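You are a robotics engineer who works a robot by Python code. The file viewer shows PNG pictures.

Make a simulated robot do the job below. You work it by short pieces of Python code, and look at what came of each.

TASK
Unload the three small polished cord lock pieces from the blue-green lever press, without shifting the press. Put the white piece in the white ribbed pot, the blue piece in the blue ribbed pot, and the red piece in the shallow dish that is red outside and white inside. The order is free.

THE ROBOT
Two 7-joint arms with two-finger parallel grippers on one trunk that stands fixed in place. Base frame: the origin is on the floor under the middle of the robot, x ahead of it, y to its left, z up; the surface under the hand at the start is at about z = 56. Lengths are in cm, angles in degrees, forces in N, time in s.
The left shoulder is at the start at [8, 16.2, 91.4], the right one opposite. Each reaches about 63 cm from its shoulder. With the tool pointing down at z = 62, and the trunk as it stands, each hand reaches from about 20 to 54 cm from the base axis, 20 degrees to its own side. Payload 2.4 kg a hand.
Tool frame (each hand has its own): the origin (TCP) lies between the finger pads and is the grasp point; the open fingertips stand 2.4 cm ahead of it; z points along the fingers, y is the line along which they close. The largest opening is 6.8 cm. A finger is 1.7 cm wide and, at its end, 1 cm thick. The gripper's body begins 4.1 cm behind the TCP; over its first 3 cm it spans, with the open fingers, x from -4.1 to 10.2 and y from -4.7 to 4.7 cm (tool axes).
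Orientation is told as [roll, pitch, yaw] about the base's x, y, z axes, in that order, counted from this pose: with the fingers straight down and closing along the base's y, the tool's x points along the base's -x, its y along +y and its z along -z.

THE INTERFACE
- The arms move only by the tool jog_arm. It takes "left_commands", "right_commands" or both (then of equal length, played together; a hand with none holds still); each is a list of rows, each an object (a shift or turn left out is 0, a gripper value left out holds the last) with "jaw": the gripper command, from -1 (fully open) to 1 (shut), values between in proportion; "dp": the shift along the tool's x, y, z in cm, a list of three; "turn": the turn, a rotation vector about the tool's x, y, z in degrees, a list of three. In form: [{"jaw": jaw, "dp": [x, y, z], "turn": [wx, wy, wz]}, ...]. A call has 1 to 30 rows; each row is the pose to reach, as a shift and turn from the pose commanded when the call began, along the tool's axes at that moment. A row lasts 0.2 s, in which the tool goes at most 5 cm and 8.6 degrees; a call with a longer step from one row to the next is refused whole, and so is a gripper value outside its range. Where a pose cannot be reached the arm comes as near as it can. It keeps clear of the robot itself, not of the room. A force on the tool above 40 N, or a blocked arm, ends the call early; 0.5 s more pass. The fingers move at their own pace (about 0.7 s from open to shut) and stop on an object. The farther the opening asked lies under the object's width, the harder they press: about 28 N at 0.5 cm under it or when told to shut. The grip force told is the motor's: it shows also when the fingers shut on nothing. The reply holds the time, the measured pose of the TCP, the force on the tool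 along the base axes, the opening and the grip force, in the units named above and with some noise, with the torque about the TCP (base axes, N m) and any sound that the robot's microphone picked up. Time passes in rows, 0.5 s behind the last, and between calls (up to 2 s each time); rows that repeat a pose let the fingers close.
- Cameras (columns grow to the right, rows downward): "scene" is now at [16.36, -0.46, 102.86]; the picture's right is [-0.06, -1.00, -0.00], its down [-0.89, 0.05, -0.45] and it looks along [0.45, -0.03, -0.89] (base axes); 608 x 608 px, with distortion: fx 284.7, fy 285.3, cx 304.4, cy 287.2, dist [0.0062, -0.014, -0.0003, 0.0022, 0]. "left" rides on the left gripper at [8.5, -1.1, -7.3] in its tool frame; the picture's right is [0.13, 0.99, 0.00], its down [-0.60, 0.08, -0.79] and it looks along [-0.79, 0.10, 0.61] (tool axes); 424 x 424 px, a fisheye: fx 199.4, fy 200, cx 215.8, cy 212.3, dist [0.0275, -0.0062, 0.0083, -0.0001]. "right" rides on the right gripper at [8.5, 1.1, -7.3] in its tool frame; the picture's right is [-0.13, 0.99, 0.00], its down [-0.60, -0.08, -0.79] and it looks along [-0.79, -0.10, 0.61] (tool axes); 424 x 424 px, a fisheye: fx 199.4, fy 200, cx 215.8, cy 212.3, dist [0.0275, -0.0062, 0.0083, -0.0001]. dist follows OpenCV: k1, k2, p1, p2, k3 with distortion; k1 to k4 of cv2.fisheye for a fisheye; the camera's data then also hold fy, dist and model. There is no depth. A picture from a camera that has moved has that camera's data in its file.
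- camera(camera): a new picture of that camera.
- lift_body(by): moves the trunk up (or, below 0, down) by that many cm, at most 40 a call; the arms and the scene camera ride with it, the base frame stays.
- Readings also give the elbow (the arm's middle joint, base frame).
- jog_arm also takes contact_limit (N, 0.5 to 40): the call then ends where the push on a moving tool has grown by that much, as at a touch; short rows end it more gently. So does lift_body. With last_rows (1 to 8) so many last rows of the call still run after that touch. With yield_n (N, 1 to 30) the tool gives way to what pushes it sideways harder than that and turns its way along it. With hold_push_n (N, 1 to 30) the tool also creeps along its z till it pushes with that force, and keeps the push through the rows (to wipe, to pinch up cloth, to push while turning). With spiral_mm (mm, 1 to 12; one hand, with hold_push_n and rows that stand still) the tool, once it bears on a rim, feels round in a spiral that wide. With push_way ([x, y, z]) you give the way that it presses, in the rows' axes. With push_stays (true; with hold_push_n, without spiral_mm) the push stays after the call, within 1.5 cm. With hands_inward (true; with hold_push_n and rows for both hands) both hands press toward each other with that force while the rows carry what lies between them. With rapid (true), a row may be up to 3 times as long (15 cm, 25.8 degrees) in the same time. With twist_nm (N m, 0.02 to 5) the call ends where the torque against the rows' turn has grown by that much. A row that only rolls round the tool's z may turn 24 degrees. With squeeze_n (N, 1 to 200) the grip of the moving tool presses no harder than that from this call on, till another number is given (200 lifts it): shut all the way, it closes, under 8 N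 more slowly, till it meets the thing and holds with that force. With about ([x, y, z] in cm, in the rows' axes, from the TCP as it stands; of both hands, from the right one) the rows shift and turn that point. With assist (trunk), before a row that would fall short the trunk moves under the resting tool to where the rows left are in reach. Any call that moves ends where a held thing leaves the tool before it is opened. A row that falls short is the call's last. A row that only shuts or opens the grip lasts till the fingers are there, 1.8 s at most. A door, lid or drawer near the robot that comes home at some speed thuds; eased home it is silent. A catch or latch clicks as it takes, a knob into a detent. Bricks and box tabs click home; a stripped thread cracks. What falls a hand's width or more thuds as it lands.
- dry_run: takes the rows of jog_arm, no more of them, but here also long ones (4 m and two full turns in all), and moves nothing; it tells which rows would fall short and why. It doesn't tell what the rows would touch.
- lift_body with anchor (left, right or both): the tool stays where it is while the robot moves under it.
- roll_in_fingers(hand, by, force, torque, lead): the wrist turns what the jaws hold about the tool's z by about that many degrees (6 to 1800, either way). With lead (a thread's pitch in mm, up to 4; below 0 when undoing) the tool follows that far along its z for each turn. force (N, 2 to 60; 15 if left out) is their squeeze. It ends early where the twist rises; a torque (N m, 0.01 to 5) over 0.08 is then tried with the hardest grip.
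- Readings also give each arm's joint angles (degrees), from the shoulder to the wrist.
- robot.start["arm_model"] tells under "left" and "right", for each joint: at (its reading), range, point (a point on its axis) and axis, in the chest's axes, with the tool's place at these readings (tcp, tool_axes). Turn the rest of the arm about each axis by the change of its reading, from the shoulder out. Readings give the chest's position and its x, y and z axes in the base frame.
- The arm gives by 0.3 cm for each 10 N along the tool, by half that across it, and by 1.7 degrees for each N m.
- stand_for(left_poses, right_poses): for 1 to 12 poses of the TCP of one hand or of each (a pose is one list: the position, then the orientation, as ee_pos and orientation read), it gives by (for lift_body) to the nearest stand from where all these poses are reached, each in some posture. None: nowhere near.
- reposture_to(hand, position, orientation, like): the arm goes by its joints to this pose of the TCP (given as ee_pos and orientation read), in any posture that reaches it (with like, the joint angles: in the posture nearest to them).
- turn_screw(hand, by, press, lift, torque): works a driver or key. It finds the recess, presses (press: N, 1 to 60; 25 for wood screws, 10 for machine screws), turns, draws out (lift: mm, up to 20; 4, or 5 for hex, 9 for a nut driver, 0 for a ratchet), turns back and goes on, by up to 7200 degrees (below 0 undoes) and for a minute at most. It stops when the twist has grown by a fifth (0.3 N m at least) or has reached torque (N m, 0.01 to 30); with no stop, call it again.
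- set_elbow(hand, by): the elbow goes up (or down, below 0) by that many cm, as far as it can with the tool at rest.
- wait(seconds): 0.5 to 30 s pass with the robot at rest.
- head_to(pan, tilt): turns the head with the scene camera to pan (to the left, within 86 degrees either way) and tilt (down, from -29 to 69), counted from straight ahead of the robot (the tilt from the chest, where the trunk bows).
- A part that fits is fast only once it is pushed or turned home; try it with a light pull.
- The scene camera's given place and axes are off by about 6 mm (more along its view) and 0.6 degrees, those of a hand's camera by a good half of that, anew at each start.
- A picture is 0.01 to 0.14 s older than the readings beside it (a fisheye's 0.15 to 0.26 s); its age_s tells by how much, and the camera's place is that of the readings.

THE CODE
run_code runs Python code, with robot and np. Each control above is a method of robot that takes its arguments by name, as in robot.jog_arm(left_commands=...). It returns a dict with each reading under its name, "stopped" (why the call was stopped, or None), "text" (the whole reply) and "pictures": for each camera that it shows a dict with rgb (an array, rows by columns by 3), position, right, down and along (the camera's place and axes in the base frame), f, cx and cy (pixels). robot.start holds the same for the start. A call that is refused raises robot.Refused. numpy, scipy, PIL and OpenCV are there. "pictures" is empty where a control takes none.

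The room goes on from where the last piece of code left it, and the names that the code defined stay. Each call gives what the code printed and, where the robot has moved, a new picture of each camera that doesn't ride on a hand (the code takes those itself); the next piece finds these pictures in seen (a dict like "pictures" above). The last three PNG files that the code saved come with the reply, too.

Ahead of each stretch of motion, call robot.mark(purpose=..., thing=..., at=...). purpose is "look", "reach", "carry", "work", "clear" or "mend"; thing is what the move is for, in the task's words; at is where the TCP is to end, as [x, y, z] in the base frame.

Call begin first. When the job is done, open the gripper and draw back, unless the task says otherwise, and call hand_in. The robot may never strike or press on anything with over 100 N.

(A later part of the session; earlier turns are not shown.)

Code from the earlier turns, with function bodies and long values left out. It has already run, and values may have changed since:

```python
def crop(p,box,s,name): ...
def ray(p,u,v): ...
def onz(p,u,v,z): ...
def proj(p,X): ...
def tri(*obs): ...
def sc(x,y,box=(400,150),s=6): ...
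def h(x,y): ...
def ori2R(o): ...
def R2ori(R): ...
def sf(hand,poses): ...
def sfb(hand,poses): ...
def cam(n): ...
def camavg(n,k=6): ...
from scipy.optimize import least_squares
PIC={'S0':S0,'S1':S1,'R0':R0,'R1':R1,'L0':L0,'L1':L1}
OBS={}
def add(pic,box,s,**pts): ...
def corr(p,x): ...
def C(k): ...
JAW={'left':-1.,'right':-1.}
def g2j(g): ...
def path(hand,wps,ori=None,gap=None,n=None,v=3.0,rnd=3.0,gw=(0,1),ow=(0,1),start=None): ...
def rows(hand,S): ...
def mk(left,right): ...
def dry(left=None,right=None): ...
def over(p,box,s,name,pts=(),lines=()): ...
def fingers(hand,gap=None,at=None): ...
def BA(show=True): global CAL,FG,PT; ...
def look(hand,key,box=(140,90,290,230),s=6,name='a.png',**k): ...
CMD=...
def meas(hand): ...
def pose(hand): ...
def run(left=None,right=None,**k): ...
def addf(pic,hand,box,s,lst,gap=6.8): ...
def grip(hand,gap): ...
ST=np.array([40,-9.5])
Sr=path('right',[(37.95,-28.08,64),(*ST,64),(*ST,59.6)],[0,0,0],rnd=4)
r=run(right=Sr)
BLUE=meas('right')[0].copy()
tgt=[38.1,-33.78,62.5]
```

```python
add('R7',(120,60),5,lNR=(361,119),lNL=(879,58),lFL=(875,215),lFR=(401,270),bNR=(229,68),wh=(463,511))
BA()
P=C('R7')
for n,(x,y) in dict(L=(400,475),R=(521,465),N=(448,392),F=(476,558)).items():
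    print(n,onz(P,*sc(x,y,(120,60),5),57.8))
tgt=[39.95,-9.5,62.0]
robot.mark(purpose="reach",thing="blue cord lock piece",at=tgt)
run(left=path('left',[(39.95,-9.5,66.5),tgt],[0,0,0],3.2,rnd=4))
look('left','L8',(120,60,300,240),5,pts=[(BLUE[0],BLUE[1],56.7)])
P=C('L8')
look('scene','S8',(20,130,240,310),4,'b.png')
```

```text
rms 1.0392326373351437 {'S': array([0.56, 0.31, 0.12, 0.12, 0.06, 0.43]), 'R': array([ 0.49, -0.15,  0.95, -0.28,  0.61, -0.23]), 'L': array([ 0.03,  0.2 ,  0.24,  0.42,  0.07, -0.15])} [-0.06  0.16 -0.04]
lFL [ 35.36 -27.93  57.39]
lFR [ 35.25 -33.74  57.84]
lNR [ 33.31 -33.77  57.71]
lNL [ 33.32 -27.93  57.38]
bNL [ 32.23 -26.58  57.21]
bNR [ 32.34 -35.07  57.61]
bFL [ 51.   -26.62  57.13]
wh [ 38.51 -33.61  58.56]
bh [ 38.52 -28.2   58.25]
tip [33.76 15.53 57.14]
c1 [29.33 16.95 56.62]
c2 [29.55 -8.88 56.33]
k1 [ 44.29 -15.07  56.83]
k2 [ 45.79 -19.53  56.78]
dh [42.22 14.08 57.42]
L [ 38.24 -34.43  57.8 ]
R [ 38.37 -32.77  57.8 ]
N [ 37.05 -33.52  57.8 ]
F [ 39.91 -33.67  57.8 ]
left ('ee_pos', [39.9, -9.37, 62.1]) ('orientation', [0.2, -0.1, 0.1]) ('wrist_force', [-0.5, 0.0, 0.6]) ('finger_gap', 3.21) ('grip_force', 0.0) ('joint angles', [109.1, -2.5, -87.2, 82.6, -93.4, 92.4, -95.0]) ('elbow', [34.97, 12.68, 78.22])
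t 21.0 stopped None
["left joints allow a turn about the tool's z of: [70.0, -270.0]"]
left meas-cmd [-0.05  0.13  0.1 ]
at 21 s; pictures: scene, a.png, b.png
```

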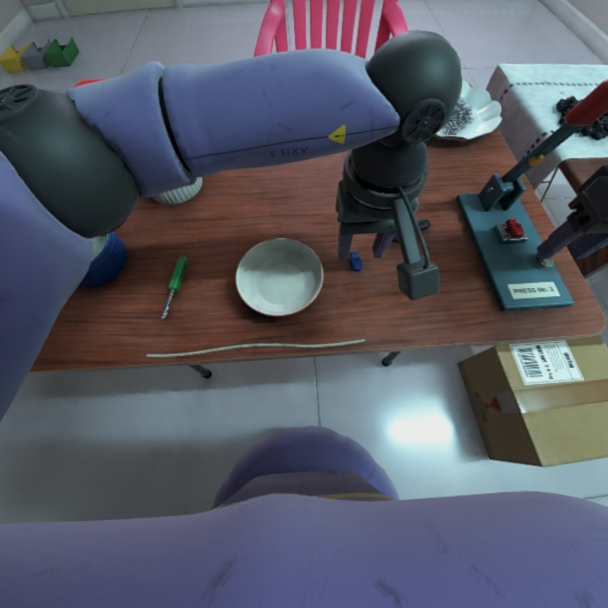

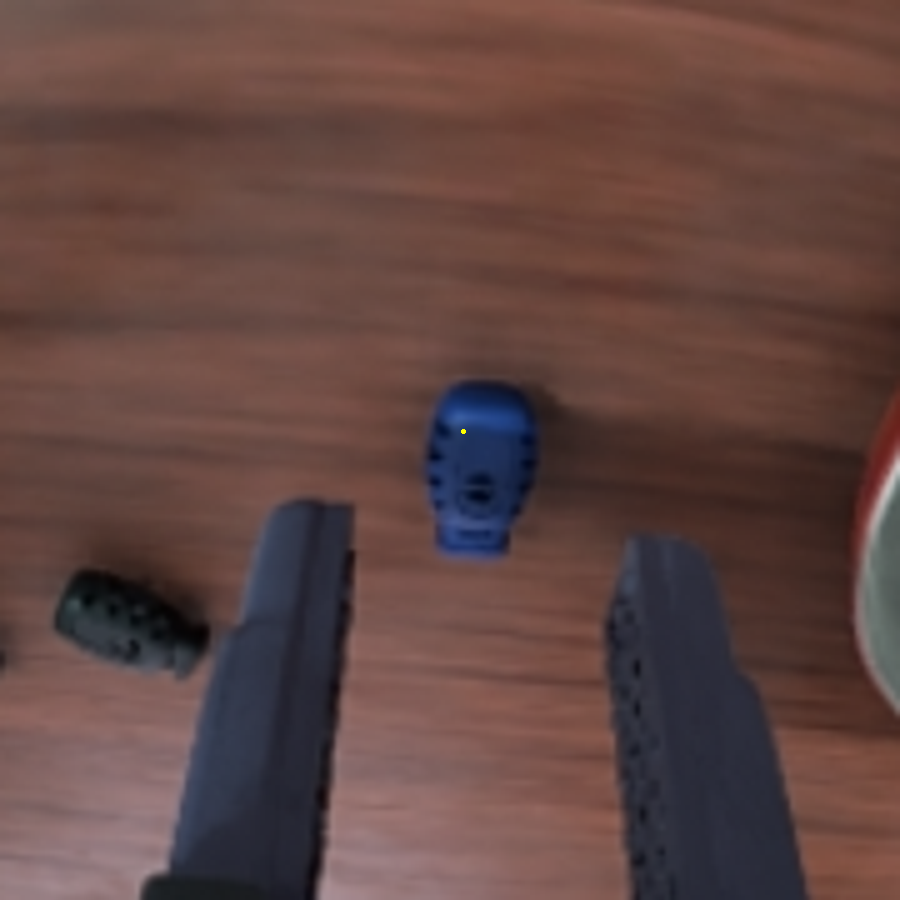

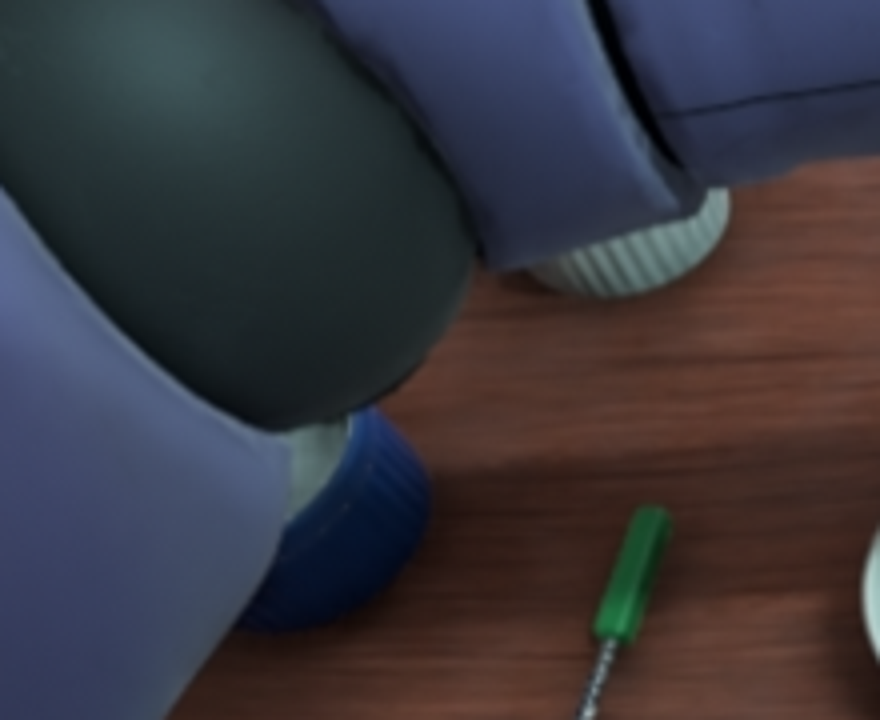

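```python
P=C('L8')
for n,(x,y) in dict(L=(426,450),R=(538,452),N=(487,380),F=(473,558)).items():
    print(n,onz(P,*sc(x,y,(120,60),5),56.7))
print('hole',onz(P,*sc(478,492,(120,60),5),57.15))
def fitrim(obs,x0):
    def res(x):
        return [np.linalg.norm(onz(C(k),*sc(u,v,box,s),x[2])[:2]-x[:2])-x[3] for k,box,s,l in obs for u,v in l]
    s=least_squares(res,x0); print(s.x,np.abs(s.fun).max()); return s.x
BP=fitrim([('L0',(0,0),2,[(608,268),(703,260),(655,219),(648,312),(620,235),(690,292)]),('L1',(0,0),2,[(663,392),(788,350),(745,318),(695,423),(690,345),(755,400)]),('S0',(90,160),4,[(75,450),(283,400),(200,337),(150,517)])],[43,27,61,4.4])
WP=fitrim([('L0',(0,0),2,[(457,375),(503,337),(500,408),(470,348),(470,398)]),('L1',(100,130),4,[(523,462),(630,512),(640,393),(560,418),(560,497)]),('S0',(90,160),4,[(440,96),(525,160),(420,237),(490,213),(500,115)]),('R0',(300,60),6,[(388,760),(558,690),(500,645),(430,798),(430,685),(520,760)])],[57,17,61,4])
DI=fitrim([('L0',(0,0),2,[(244,128),(404,125),(325,50),(322,205)]),('L1',(0,0),2,[(144,175),(385,190),(250,60),(275,298)]),('S5',(200,160),4,[(146,475),(497,460),(325,311),(315,626)])],[37,1,59,5.5])
def circ(c,z=None,r=None): return [(c[0]+(r or c[3])*np.cos(a),c[1]+(r or c[3])*np.sin(a),z or c[2]) for a in np.linspace(0,2*np.pi,40)]
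over(C('L0'),(100,0,380,230),4,'a.png',lines=[circ(BP),circ(WP),circ(DI),circ(BP,56.2),circ(WP,56.2)])
over(C('L8'),(120,60,300,240),5,'b.png',lines=fingers('left',3.5,meas('left'))+fingers('left',3.5,(np.array([40.25,-9.25,58.65]),ori2R([0,0,0]))))
over(C('R7'),(120,60,300,240),5,'c.png',lines=fingers('right',3.5,(np.array([38.13,-33.81,62.31]),ori2R([0,.2,-3.2])))+fingers('right',3.5,(np.array([38.3,-33.6,59.7]),ori2R([0,0,-3]))))
```

```text
L [ 40.3  -10.03  56.7 ]
R [40.12 -8.35 56.7 ]
N [38.97 -9.28 56.7 ]
F [42.35 -9.05 56.7 ]
hole [40.66 -9.19 57.15]
[43.23 26.72 60.62  4.47] 0.2400606618367238
[56.99 17.81 60.74  4.75] 0.5105483082002689
[37.68  0.93 59.44  5.38] 0.14224741845843525
at 21 s; pictures: a.png, b.png, c.png
```

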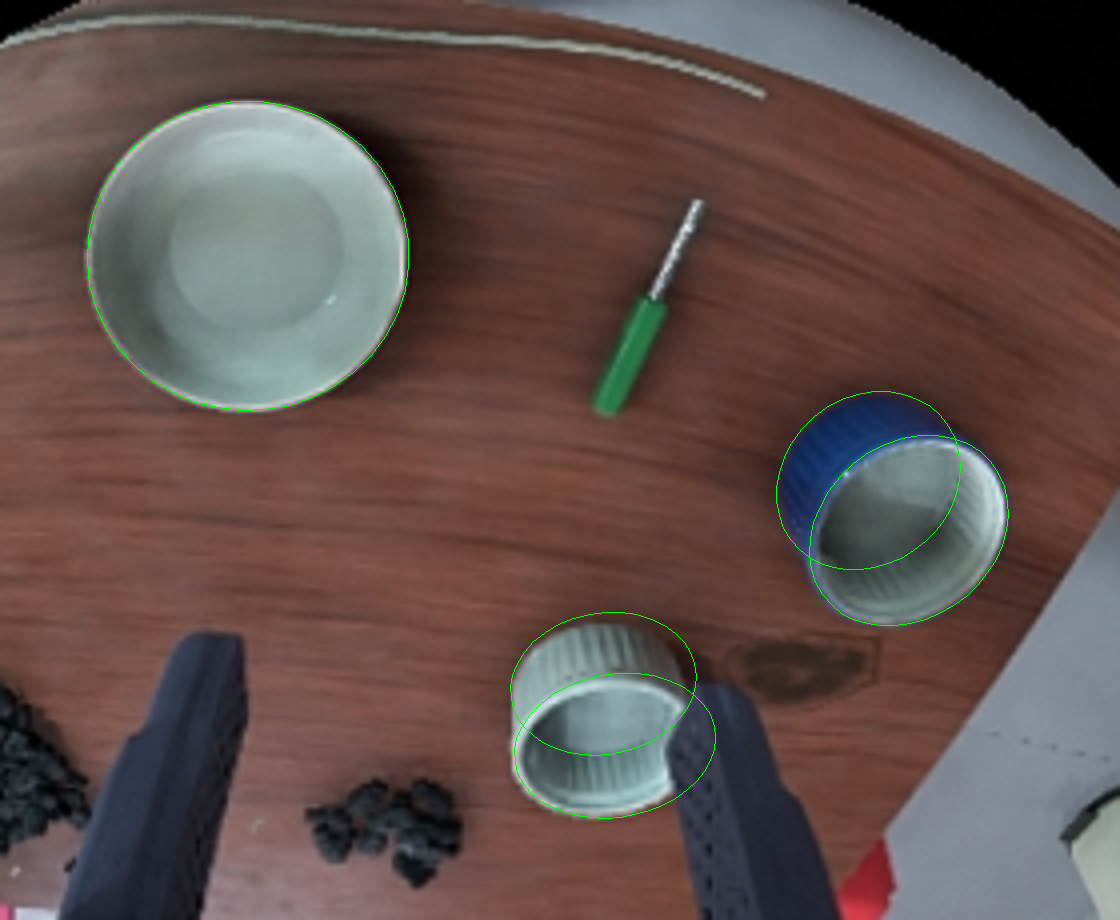

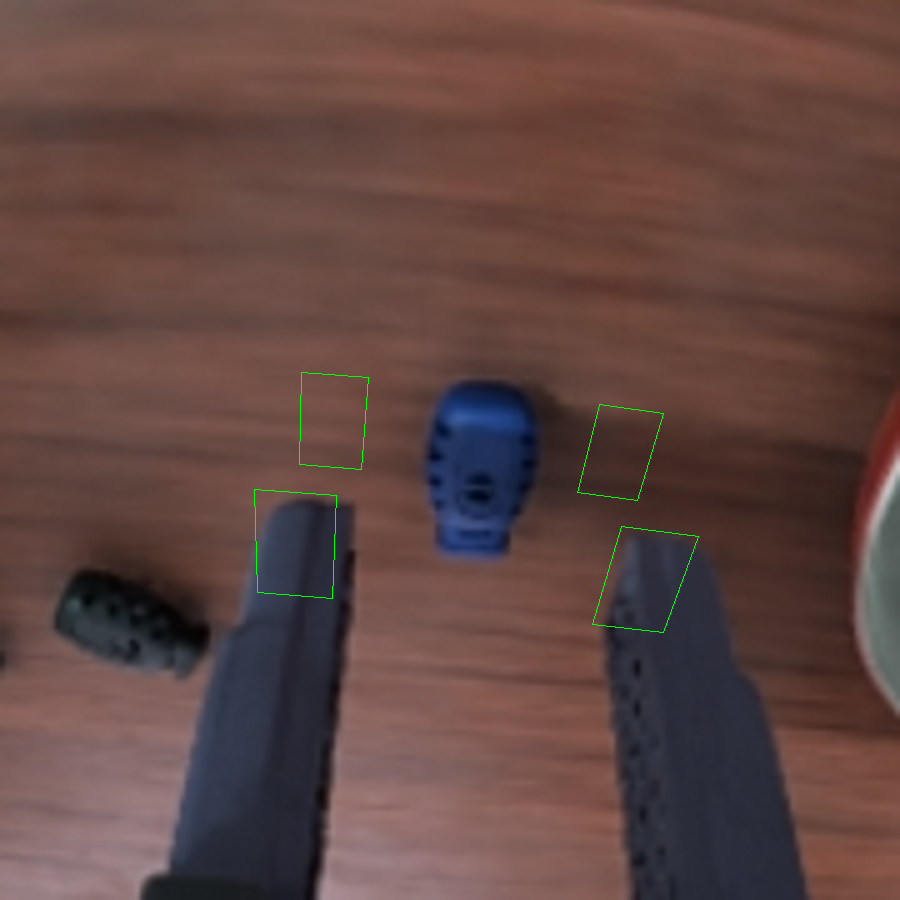

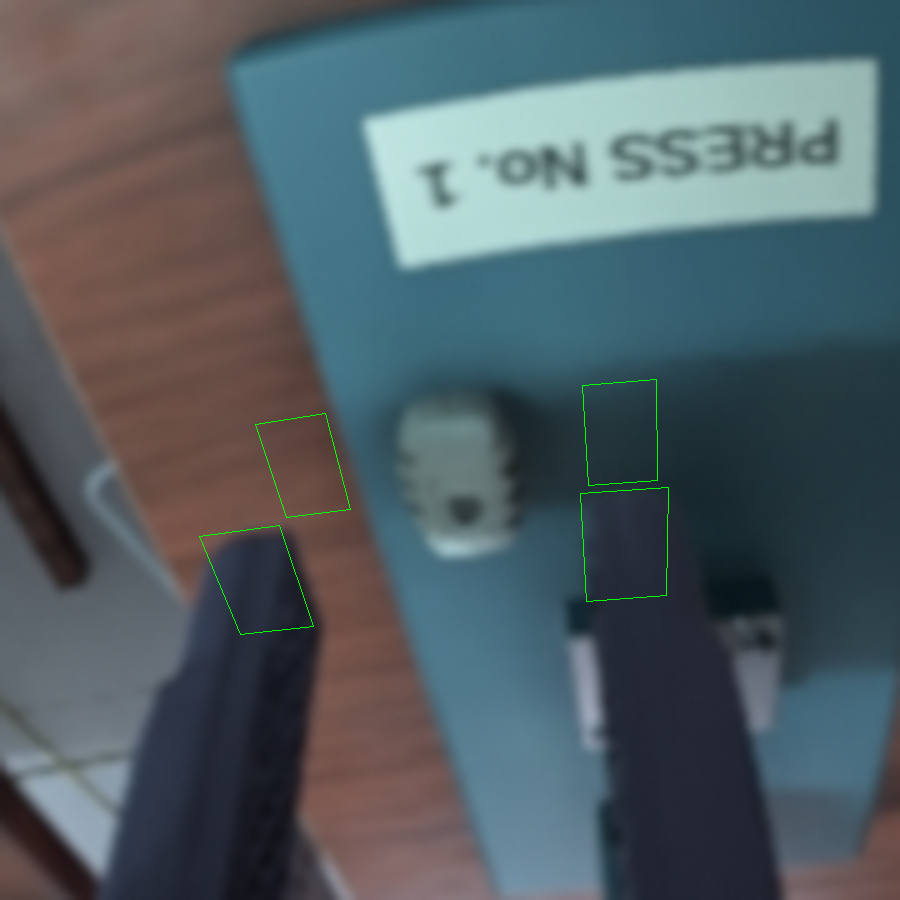

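```python
addf('L8','left',(120,60),5,[(1,-1,354,506),(1,1,630,536),(-1,1,606,625)],3.21)
tgt=[40.1,-9.4,58.65]
robot.mark(purpose="reach",thing="blue cord lock piece",at=tgt)
r=run(left=path('left',[tgt],[0,0,1.5],n=8),contact_limit=2.5)
look('left','L9')
```

```text
left ('ee_pos', [40.03, -9.23, 58.71]) ('orientation', [0.1, 0.1, 1.0]) ('wrist_force', [-0.7, 0.3, -0.7]) ('finger_gap', 3.21) ('grip_force', 0.0) ('joint angles', [105.2, -2.6, -90.5, 81.3, -96.7, 88.8, -95.0]) ('elbow', [34.95, 12.51, 76.44])
t 23.0 stopped None
["left joints allow a turn about the tool's z of: [70.0, -270.0]"]
left meas-cmd [-0.07  0.17  0.06]
at 23 s; pictures: scene, a.png
```

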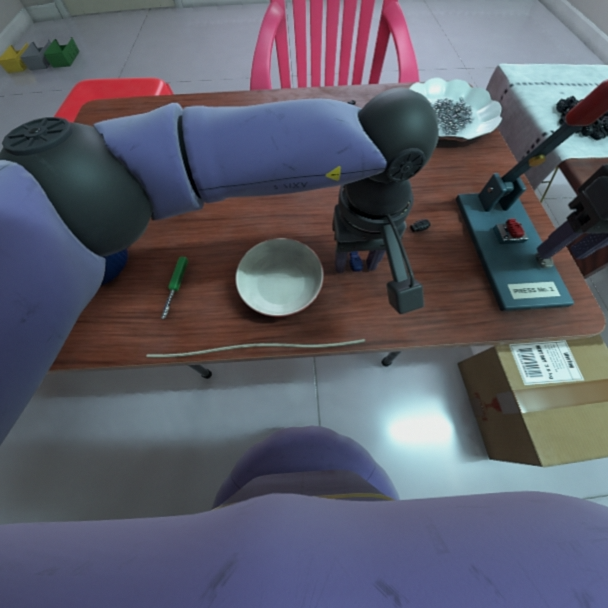

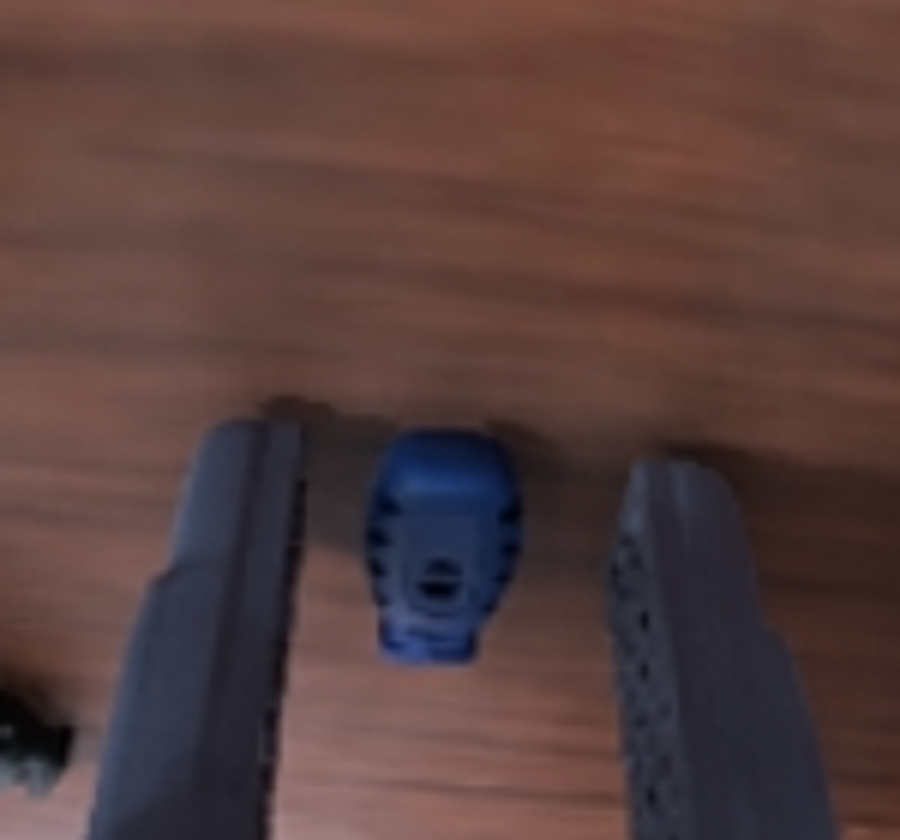

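```python
add('L8',(120,60),5,bh2=(478,492)); add('L9',(140,90),6,bh2=(438,582)); add('S7',(280,170),6,bh2=(457,536))
BA(False); print(PT['bh2'],tri(*[(C(k),*OBS['bh2'][k]) for k in ('L8','L9')]))
look('scene','S9',(320,230,400,290),10,'b.png',lines=fingers('left',3.5,meas('left')))
```

```text
rms 1.1037124134985323 {'S': array([0.64, 0.3 , 0.17, 0.11, 0.02, 0.44]), 'R': array([ 0.49, -0.14,  0.97, -0.27,  0.6 , -0.24]), 'L': array([-0.02,  0.17,  0.23,  0.39,  0.05, -0.18])} [-0.07  0.16 -0.04]
[40.86 -9.4  56.9 ] (array([40.77, -9.39, 57.  ]), [0.16, 0.16])
at 23 s; pictures: b.png
```

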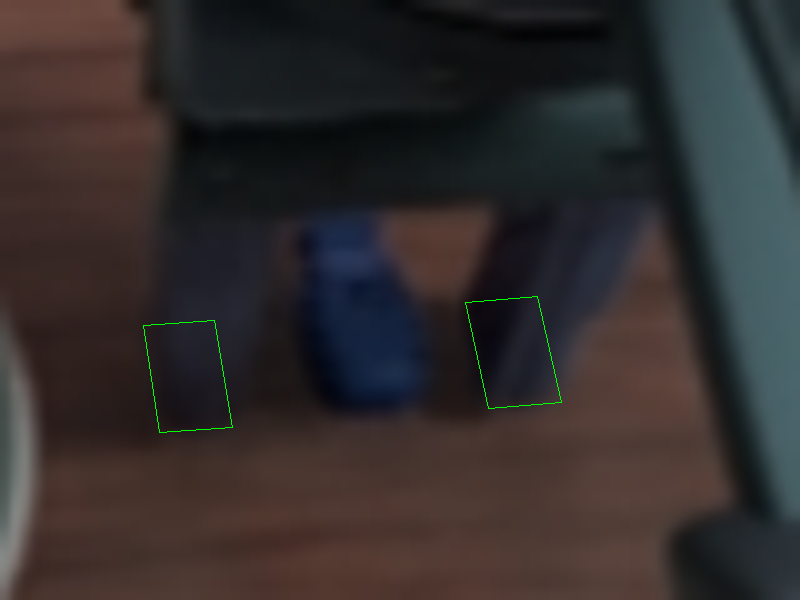

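```python
p=np.array([40.2,-9.48,58.5]);R=pose('left')[1]
robot.mark(purpose="reach",thing="blue cord lock piece",at=p.tolist())
r=run(left=[(p,R,JAW['left']),(p,R,1.)],squeeze_n=7)
look('left','L10')
Sl=path('left',[(40.2,-9.48,67.5),(43.1,26.7,67.5),(43.1,26.7,64.8)],[0,0,0],rnd=4.5)
dry(left=Sl)
print(np.array([s[0] for s in Sl]))
```

```text
left ('ee_pos', [40.11, -9.46, 58.65]) ('orientation', [0.1, 0.0, 1.4]) ('wrist_force', [-0.5, -0.6, -0.4]) ('finger_gap', 1.61) ('grip_force', 5.3) ('joint angles', [105.1, -2.9, -90.7, 80.7, -96.9, 88.5, -94.8]) ('elbow', [34.67, 12.29, 76.24])
t 24.4 stopped None
["left joints allow a turn about the tool's z of: [70.0, -270.0]"]
left meas-cmd [-0.09  0.02  0.15]
every row is in reach
[[40.2  -9.48 58.78]
 [40.2  -9.48 59.6 ]
 [40.2  -9.48 60.98]
 [40.2  -9.48 62.9 ]
 [40.23 -9.05 65.32]
 [40.4  -7.01 67.19]
 [40.63 -4.17 67.5 ]
 [40.86 -1.29 67.5 ]
 [41.09  1.59 67.5 ]
 [41.32  4.47 67.5 ]
 [41.55  7.35 67.5 ]
 [41.78 10.22 67.5 ]
 [42.01 13.1  67.5 ]
 [42.24 15.98 67.5 ]
 [42.47 18.86 67.5 ]
 [42.7  21.72 67.5 ]
 [42.9  24.18 67.41]
 [43.05 26.04 66.98]
 [43.1  26.7  65.9 ]
 [43.1  26.7  65.08]
 [43.1  26.7  64.8 ]]
at 24 s; pictures: scene, a.png
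```

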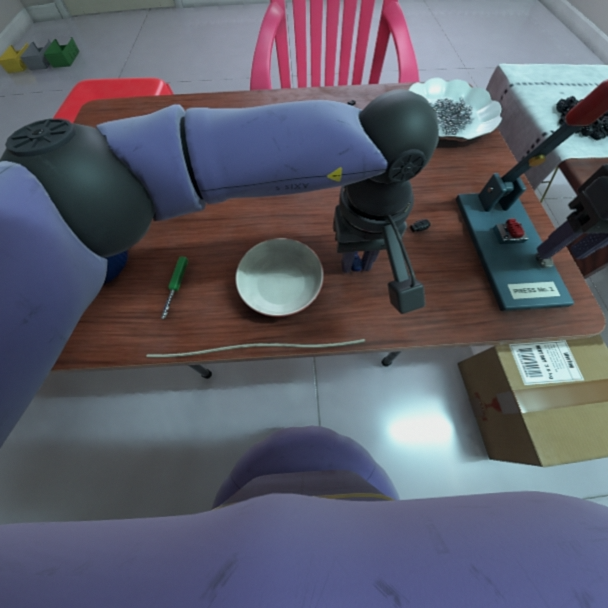

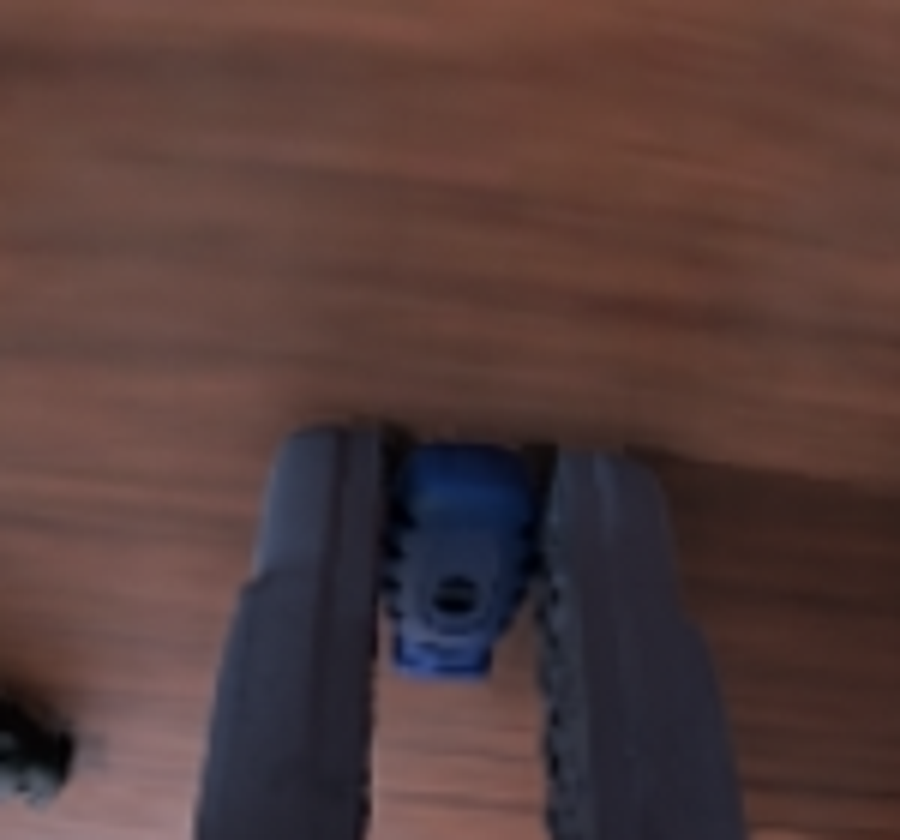

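```python
robot.mark(purpose="carry",thing="blue cord lock piece",at=[43.1,26.7,59.2])
r=run(left=Sl)
look('left','L11',(60,20,360,300),3,lines=[circ(BP),circ(WP)])
look('scene','S11',(0,100,260,330),4,'b.png',lines=[circ(BP),circ(WP)]+fingers('left',1.9,meas('left')))
```

```text
left ('ee_pos', [43.05, 26.67, 64.94]) ('orientation', [0.2, 0.0, -0.1]) ('wrist_force', [0.2, 0.6, 0.4]) ('finger_gap', 1.61) ('grip_force', 4.8) ('joint angles', [106.9, 66.0, -78.1, 101.0, -90.8, 97.7, -145.4]) ('elbow', [23.25, 37.04, 79.09])
t 29.7 stopped None
["left joints allow a turn about the tool's z of: [20.0, -310.0]"]
left meas-cmd [-0.05 -0.03  0.14]
at 30 s; pictures: scene, a.png, b.png
```

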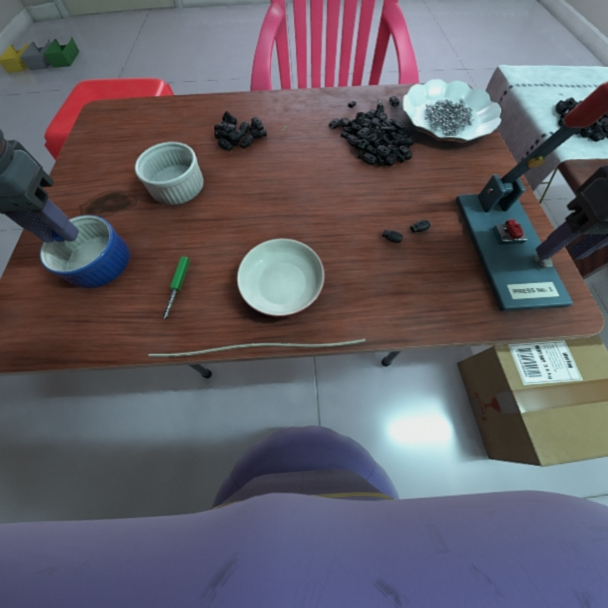

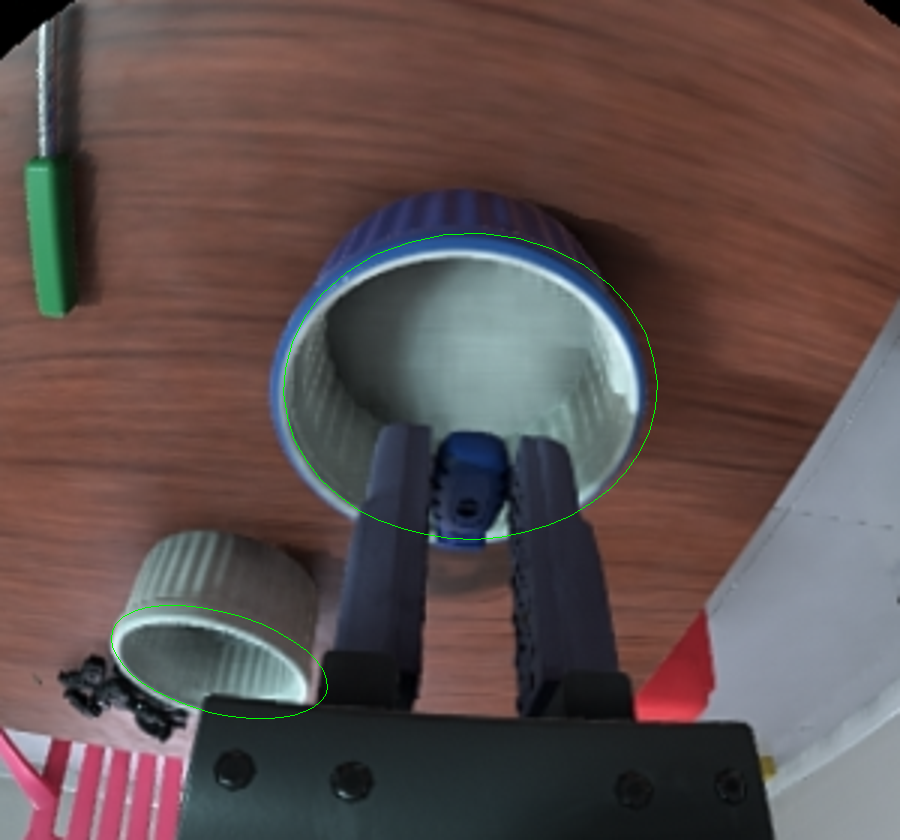

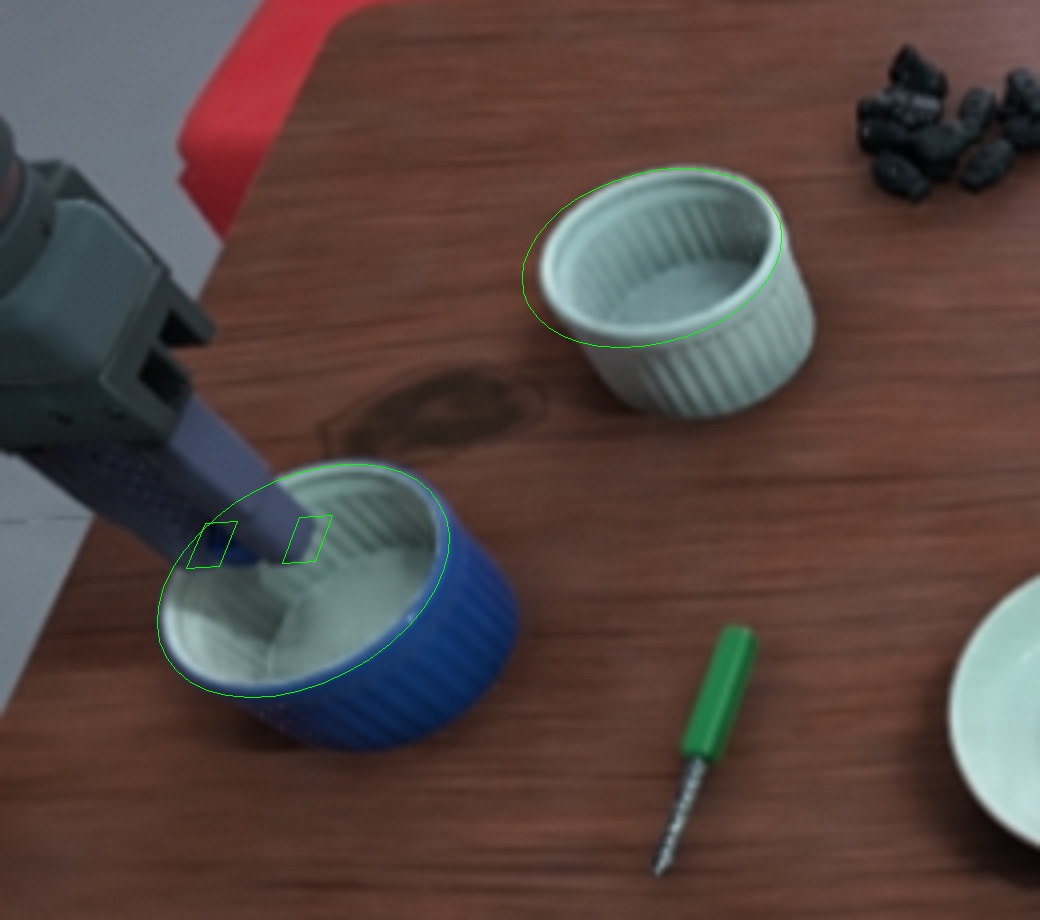

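```python
WP=fitrim([('L11',(60,20),3,[(110,645),(170,600),(260,622),(315,675),(150,695)]),('L0',(100,0),4,[(512,755),(620,677),(600,817),(550,700)]),('L1',(100,130),4,[(523,462),(630,512),(640,393),(560,418),(560,497)]),('S11',(0,100),4,[(539,272),(680,165),(786,230),(630,340),(590,195),(745,300)])],[57,17,61,4])
tgt=[42.95,26.35,58.7]
robot.mark(purpose="carry",thing="blue cord lock piece",at=[42.95,26.35,59.1])
S=path('left',[(42.95,26.35,62.5),(42.95,26.35,59.7)],n=7)
S+=[(np.array([42.95,26.35,z]),S[-1][1],S[-1][2]) for z in (59.5,59.3,59.1,58.9,58.7)]
r=run(left=S,contact_limit=2)
look('left','L12',(60,20,360,300),3)
```

```text
[57.   17.54 60.75  4.67] 0.5432263692844144
left ('ee_pos', [42.99, 26.33, 59.37]) ('orientation', [0.2, 0.0, -0.1]) ('wrist_force', [0.2, 0.5, 0.2]) ('finger_gap', 1.61) ('grip_force', 5.4) ('joint angles', [99.0, 65.7, -80.9, 101.4, -95.9, 88.5, -144.8]) ('elbow', [23.18, 37.03, 76.88])
t 33.2 stopped stopped in row 11 (left hand): the force on the tool changed by as much as was asked; the commanded pose now lies on the row's line, as far along as the tool got
["left joints allow a turn about the tool's z of: [20.0, -310.0]", "stopped in row 11 (left hand): the force on the tool changed by as much as was asked; the commanded pose now lies on the row's line, as far along as the tool got"]
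left meas-cmd [ 0.04 -0.02  0.67]
at 33 s; pictures: scene, a.png
```

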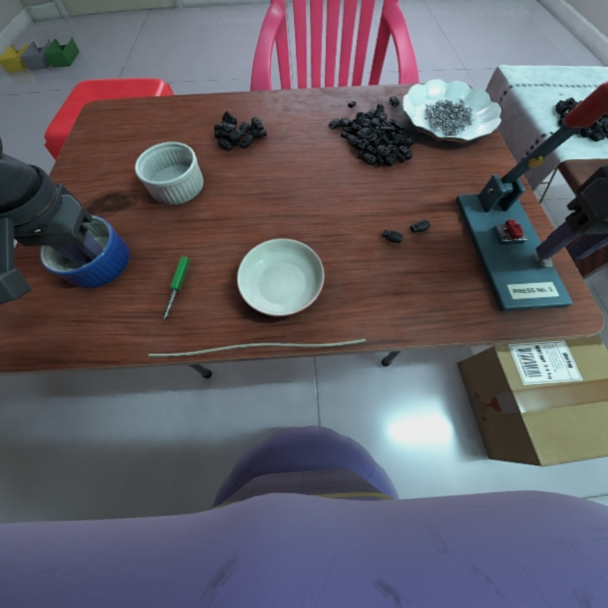

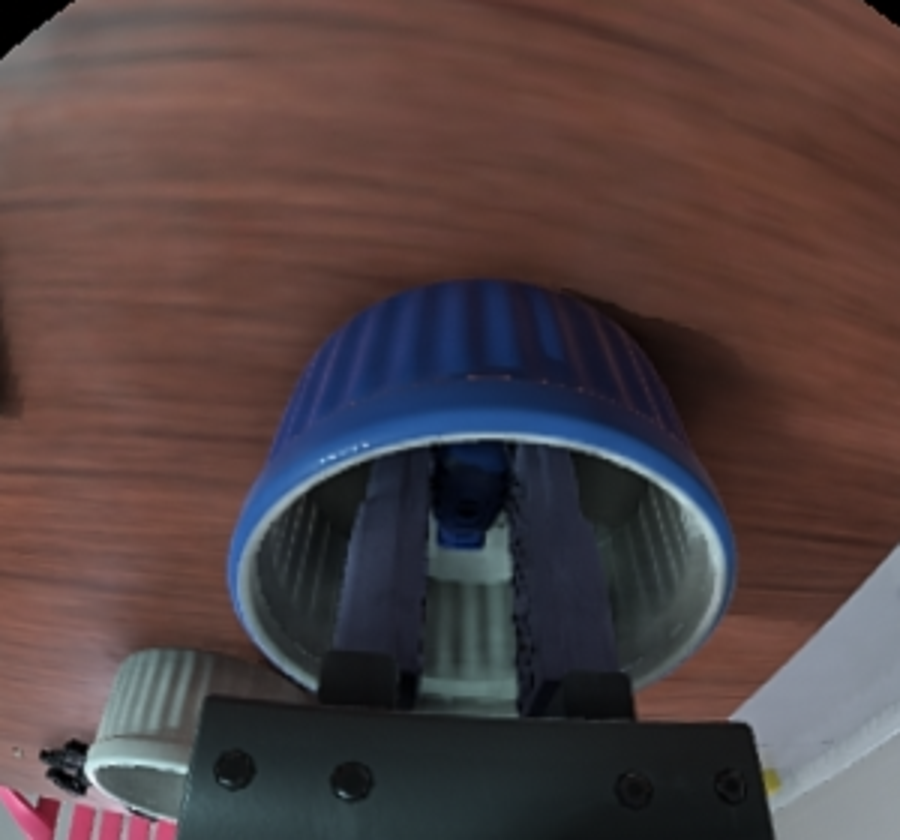

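```python
CMD['left']=(np.array([42.95,26.35,59.33]),ori2R([0,0,0]))
robot.mark(purpose="clear",thing="blue cord lock piece",at=[41.7,11,67.5])
run(left=grip('left',2.7))
run(left=path('left',[(42.95,26.35,67.5),(41.7,11,67.5)],gap=3.2,gw=(.45,1),rnd=3.3))
tgt=[38.25,-33.7,59.8]
robot.mark(purpose="reach",thing="white cord lock piece",at=tgt)
r=run(right=path('right',[tgt],[0,0,-3],n=8),contact_limit=2)
look('right','R13')
look('scene','S13',(0,100,260,330),4,'b.png',lines=[circ(WP)])
```

```text
left ('ee_pos', [43.01, 26.36, 59.49]) ('orientation', [0.2, 0.1, -0.1]) ('wrist_force', [0.4, 1.0, -0.5]) ('finger_gap', 2.68) ('grip_force', 0.1) ('joint angles', [99.0, 65.8, -80.9, 101.3, -95.9, 88.5, -144.9]) ('elbow', [22.86, 36.77, 76.97])
t 33.9 stopped None
["left joints allow a turn about the tool's z of: [20.0, -310.0]"]
left meas-cmd [0.06 0.01 0.16]
left ('ee_pos', [41.7, 11.21, 67.5]) ('orientation', [0.2, 0.0, 0.0]) ('wrist_force', [-0.4, -0.1, -0.1]) ('finger_gap', 3.22) ('grip_force', 0.0) ('joint angles', [110.9, 41.5, -76.8, 109.2, -86.7, 102.1, -112.1]) ('elbow', [30.76, 30.15, 79.64])
t 36.4 stopped None
["left joints allow a turn about the tool's z of: [60.0, -280.0]"]
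left meas-cmd [0.   0.21 0.  ]
right ('ee_pos', [38.21, -33.71, 59.58]) ('orientation', [0.0, 0.2, -3.2]) ('wrist_force', [0.8, 0.2, -0.7]) ('finger_gap', 3.21) ('grip_force', 0.1) ('joint angles', [-34.4, 99.4, 45.7, 105.5, -87.9, 78.3, -154.1]) ('elbow', [16.71, -39.06, 80.8])
t 38.3 stopped None
["right joints allow a turn about the tool's z of: [320.0, -10.0]"]
right meas-cmd [-0.04 -0.01 -0.22]
at 38 s; pictures: scene, a.png, b.png
```

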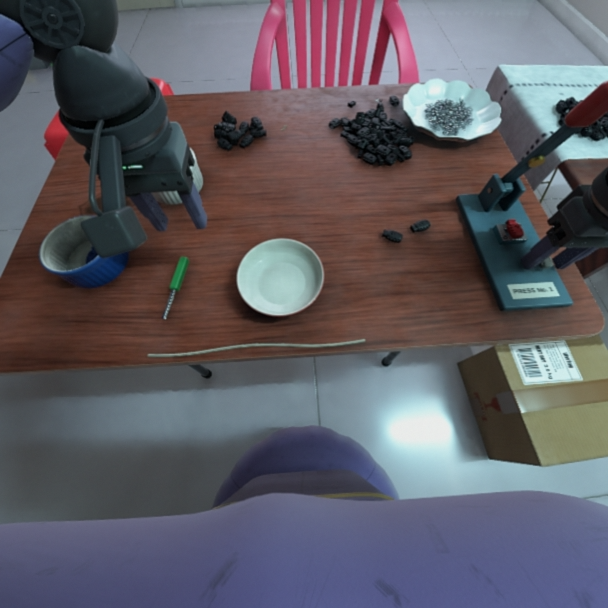

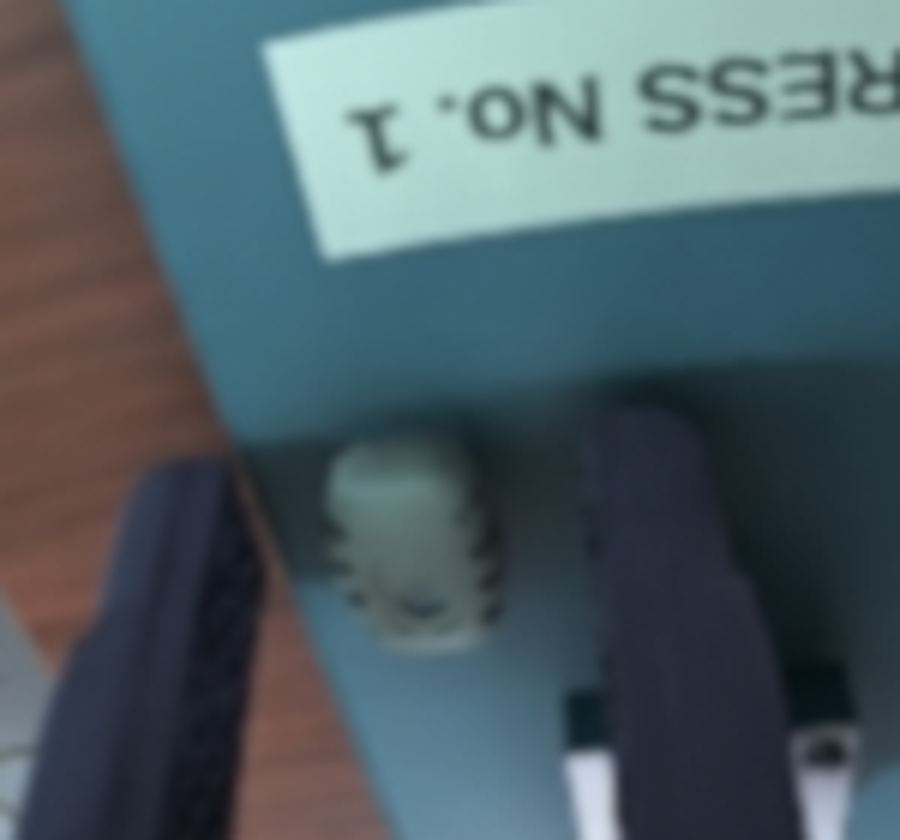

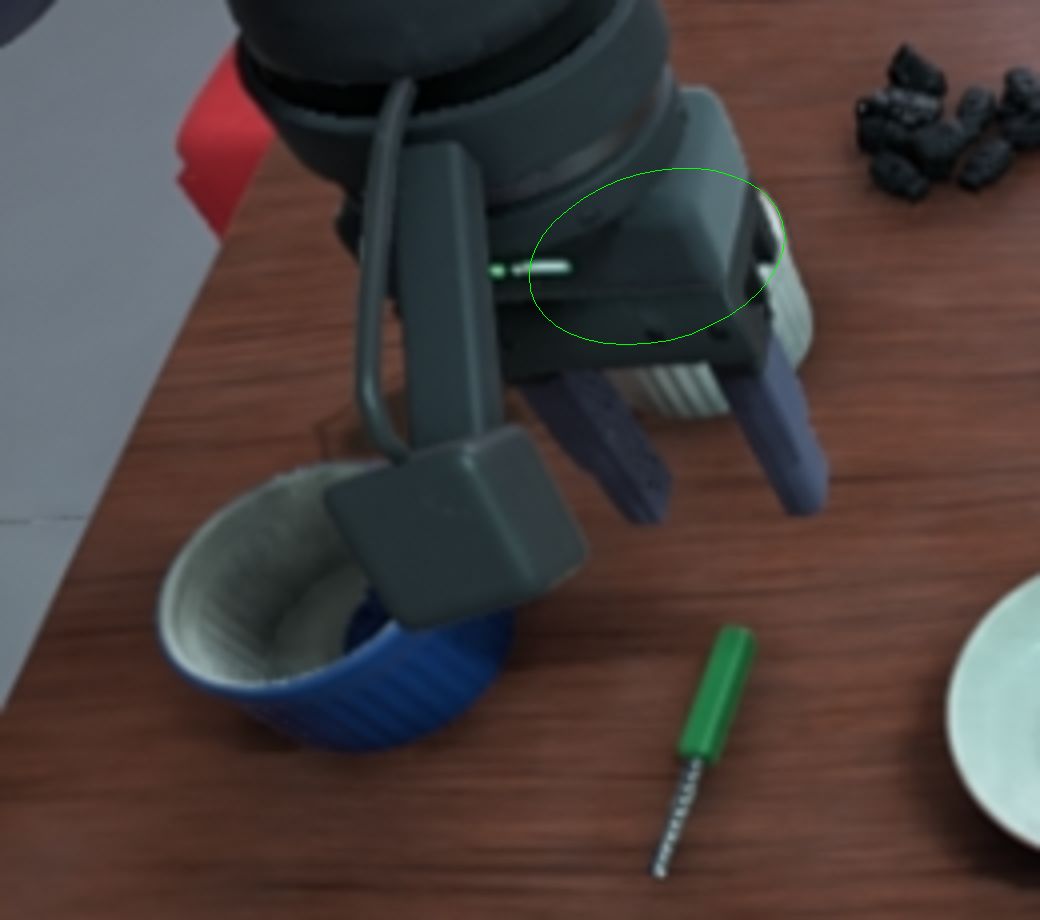

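```python
run(right=grip('right',0),squeeze_n=7)
look('right','R14')
Sr=path('right',[(38.25,-33.7,65),(*ST,65),(*ST,59.5)],[0,0,0],rnd=4)
dry(right=Sr)
crop(PIC['S7'],(485,205,540,255),16,'b.png')
```

```text
right ('ee_pos', [38.09, -33.72, 59.79]) ('orientation', [0.0, 0.1, -3.2]) ('wrist_force', [-0.2, 0.3, 1.4]) ('finger_gap', 1.59) ('grip_force', 8.1) ('joint angles', [-34.0, 99.2, 45.6, 105.7, -88.0, 78.4, -154.1]) ('elbow', [16.44, -39.45, 80.98])
t 40.4 stopped None
["right joints allow a turn about the tool's z of: [320.0, -10.0]"]
right meas-cmd [-0.16 -0.02 -0.01]
every row is in reach
at 40 s; pictures: scene, a.png, b.png
```

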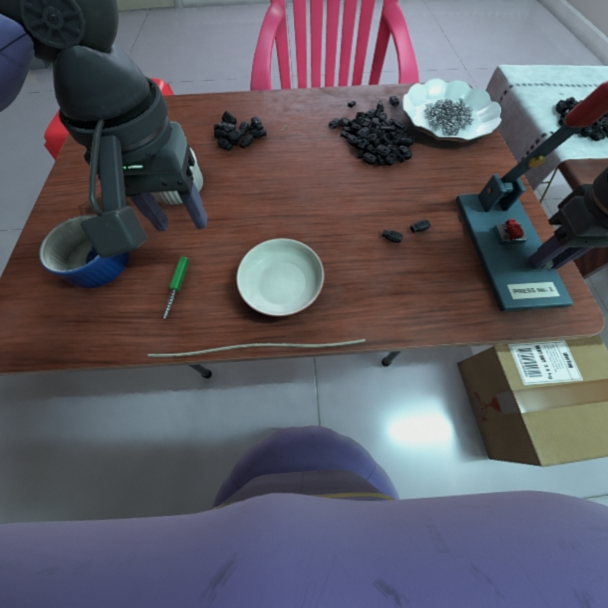

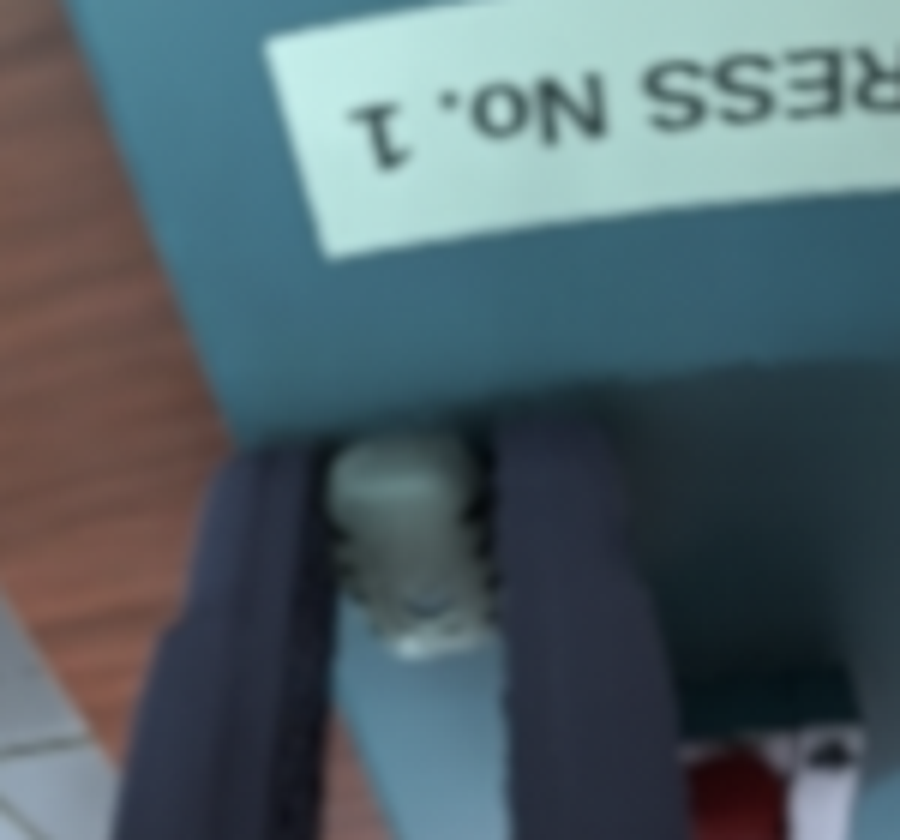

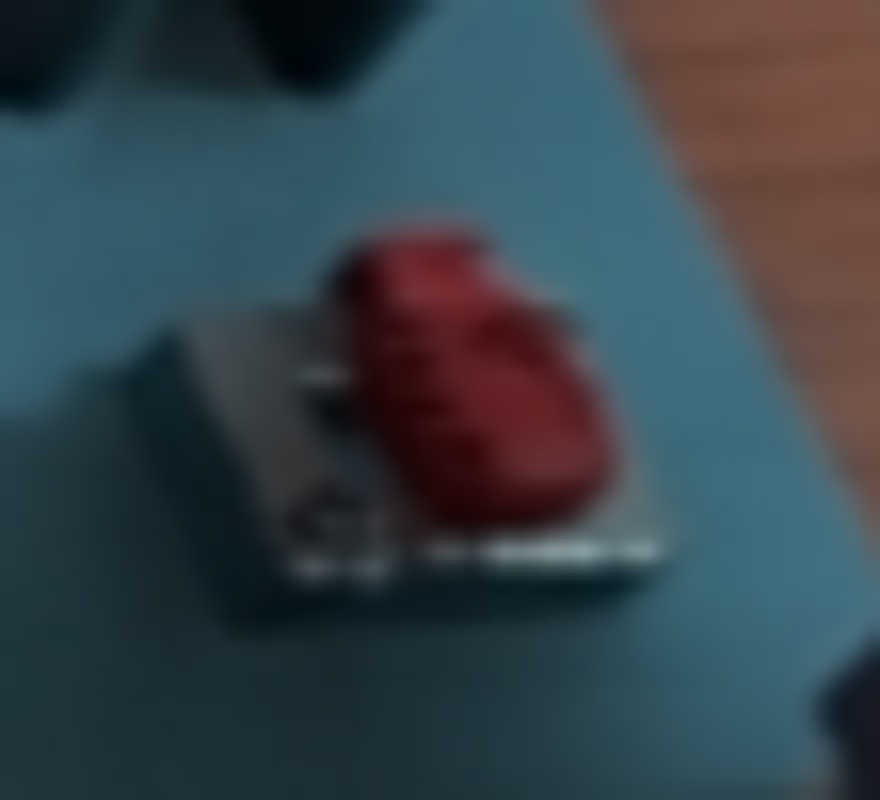

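```python
robot.mark(purpose="carry",thing="white cord lock piece",at=[40,-9.5,58.6])
r=run(right=Sr)
if not r['stopped'] and r['right_finger_gap']>1.2:
    run(right=path('right',[(*ST,58.4)],n=6),contact_limit=2)
look('right','R15')
look('scene','S15',(448,70,608,320),4,'b.png')
# red position
add('S7',(485,205),16,rh=(515,342),dNL=(293,568),dNR=(668,553),dFL=(178,320),scr=(325,517))
add('R2',(120,115),8,rh=(537,685),dNL=(678,506),dFL=(703,670),scr=(640,542))
add('R7',(120,60),5,dNL=(785,614),dNR=(568,637),dFL=(772,731),scr=(760,637))
add('R14',(140,90),6,dNL=(864,722),scr=(828,748))
add('R13',(140,90),6,dNL=(860,725),dNR=(563,755),scr=(826,750))
add('R1',(110,85),6,dNR=(281,497))
BA(False)
for k in ('rh','dNL','dNR','dFL','scr','wh','bh'): print(k,PT[k])
print('pin',tri((C('S0'),*sc(452,335)),(C('R0'),*sc(310,697,(130,60),6)),(C('R1'),*sc(372,900,(110,85),6))))
print('handle',tri((C('S0'),*sc(548,225)),(C('R0'),*sc(277,812,(130,60),6))),tri((C('S0'),*sc(688,98)),(C('R0'),*sc(243,925,(130,60),6))))
print('cheek',tri((C('S1'),*sc(343,183,(448,160),6)),(C('R2'),*sc(484,858,(90,30),4))))
```

```text
right ('ee_pos', [39.99, -9.42, 59.43]) ('orientation', [-0.2, 0.2, -0.3]) ('wrist_force', [-0.8, 0.2, -0.3]) ('finger_gap', 1.6) ('grip_force', 6.6) ('joint angles', [-49.3, 145.1, 59.3, 114.0, -83.1, 66.3, -106.2]) ('elbow', [31.06, -28.12, 84.91])
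t 43.7 stopped None
["right joints allow a turn about the tool's z of: [280.0, -60.0]"]
right meas-cmd [-0.01  0.08 -0.07]
right ('ee_pos', [40.01, -9.36, 58.79]) ('orientation', [-0.2, 0.3, -0.3]) ('wrist_force', [-0.5, 0.3, 0.4]) ('finger_gap', 1.6) ('grip_force', 6.4) ('joint angles', [-49.9, 145.4, 58.6, 113.7, -83.8, 65.6, -106.1]) ('elbow', [31.39, -27.75, 84.33])
t 45.2 stopped stopped in row 5 (right hand): the force on the tool changed by as much as was asked; the commanded pose now lies on the row's line, as far along as the tool got
["right joints allow a turn about the tool's z of: [280.0, -60.0]", "stopped in row 5 (right hand): the force on the tool changed by as much as was asked; the commanded pose now lies on the row's line, as far along as the tool got"]
right meas-cmd [0.01 0.14 0.39]
rms 1.1213855073565564 {'S': array([ 0.67,  0.29,  0.2 ,  0.13, -0.01,  0.51]), 'R': array([ 0.5 , -0.12,  0.96, -0.24,  0.56, -0.14]), 'L': array([-0.01,  0.17,  0.25,  0.37, -0.  , -0.18])} [-0.07  0.15 -0.04]
rh [ 42.88 -30.94  59.46]
dNL [ 41.41 -29.17  58.31]
dNR [ 41.58 -32.64  58.14]
dFL [ 44.16 -29.26  58.32]
scr [ 41.78 -29.59  58.35]
wh [ 38.51 -33.61  58.56]
bh [ 38.53 -28.2   58.26]
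pin (array([ 47.01, -30.7 ,  66.56]), [0.28, 0.2, 0.18])
handle (array([ 46.81, -30.85,  71.07]), [0.05, 0.05]) (array([ 45.58, -30.74,  75.85]), [0.04, 0.04])
cheek (array([ 47.12, -29.42,  61.65]), [0.07, 0.07])
at 45 s; pictures: scene, a.png, b.png
```

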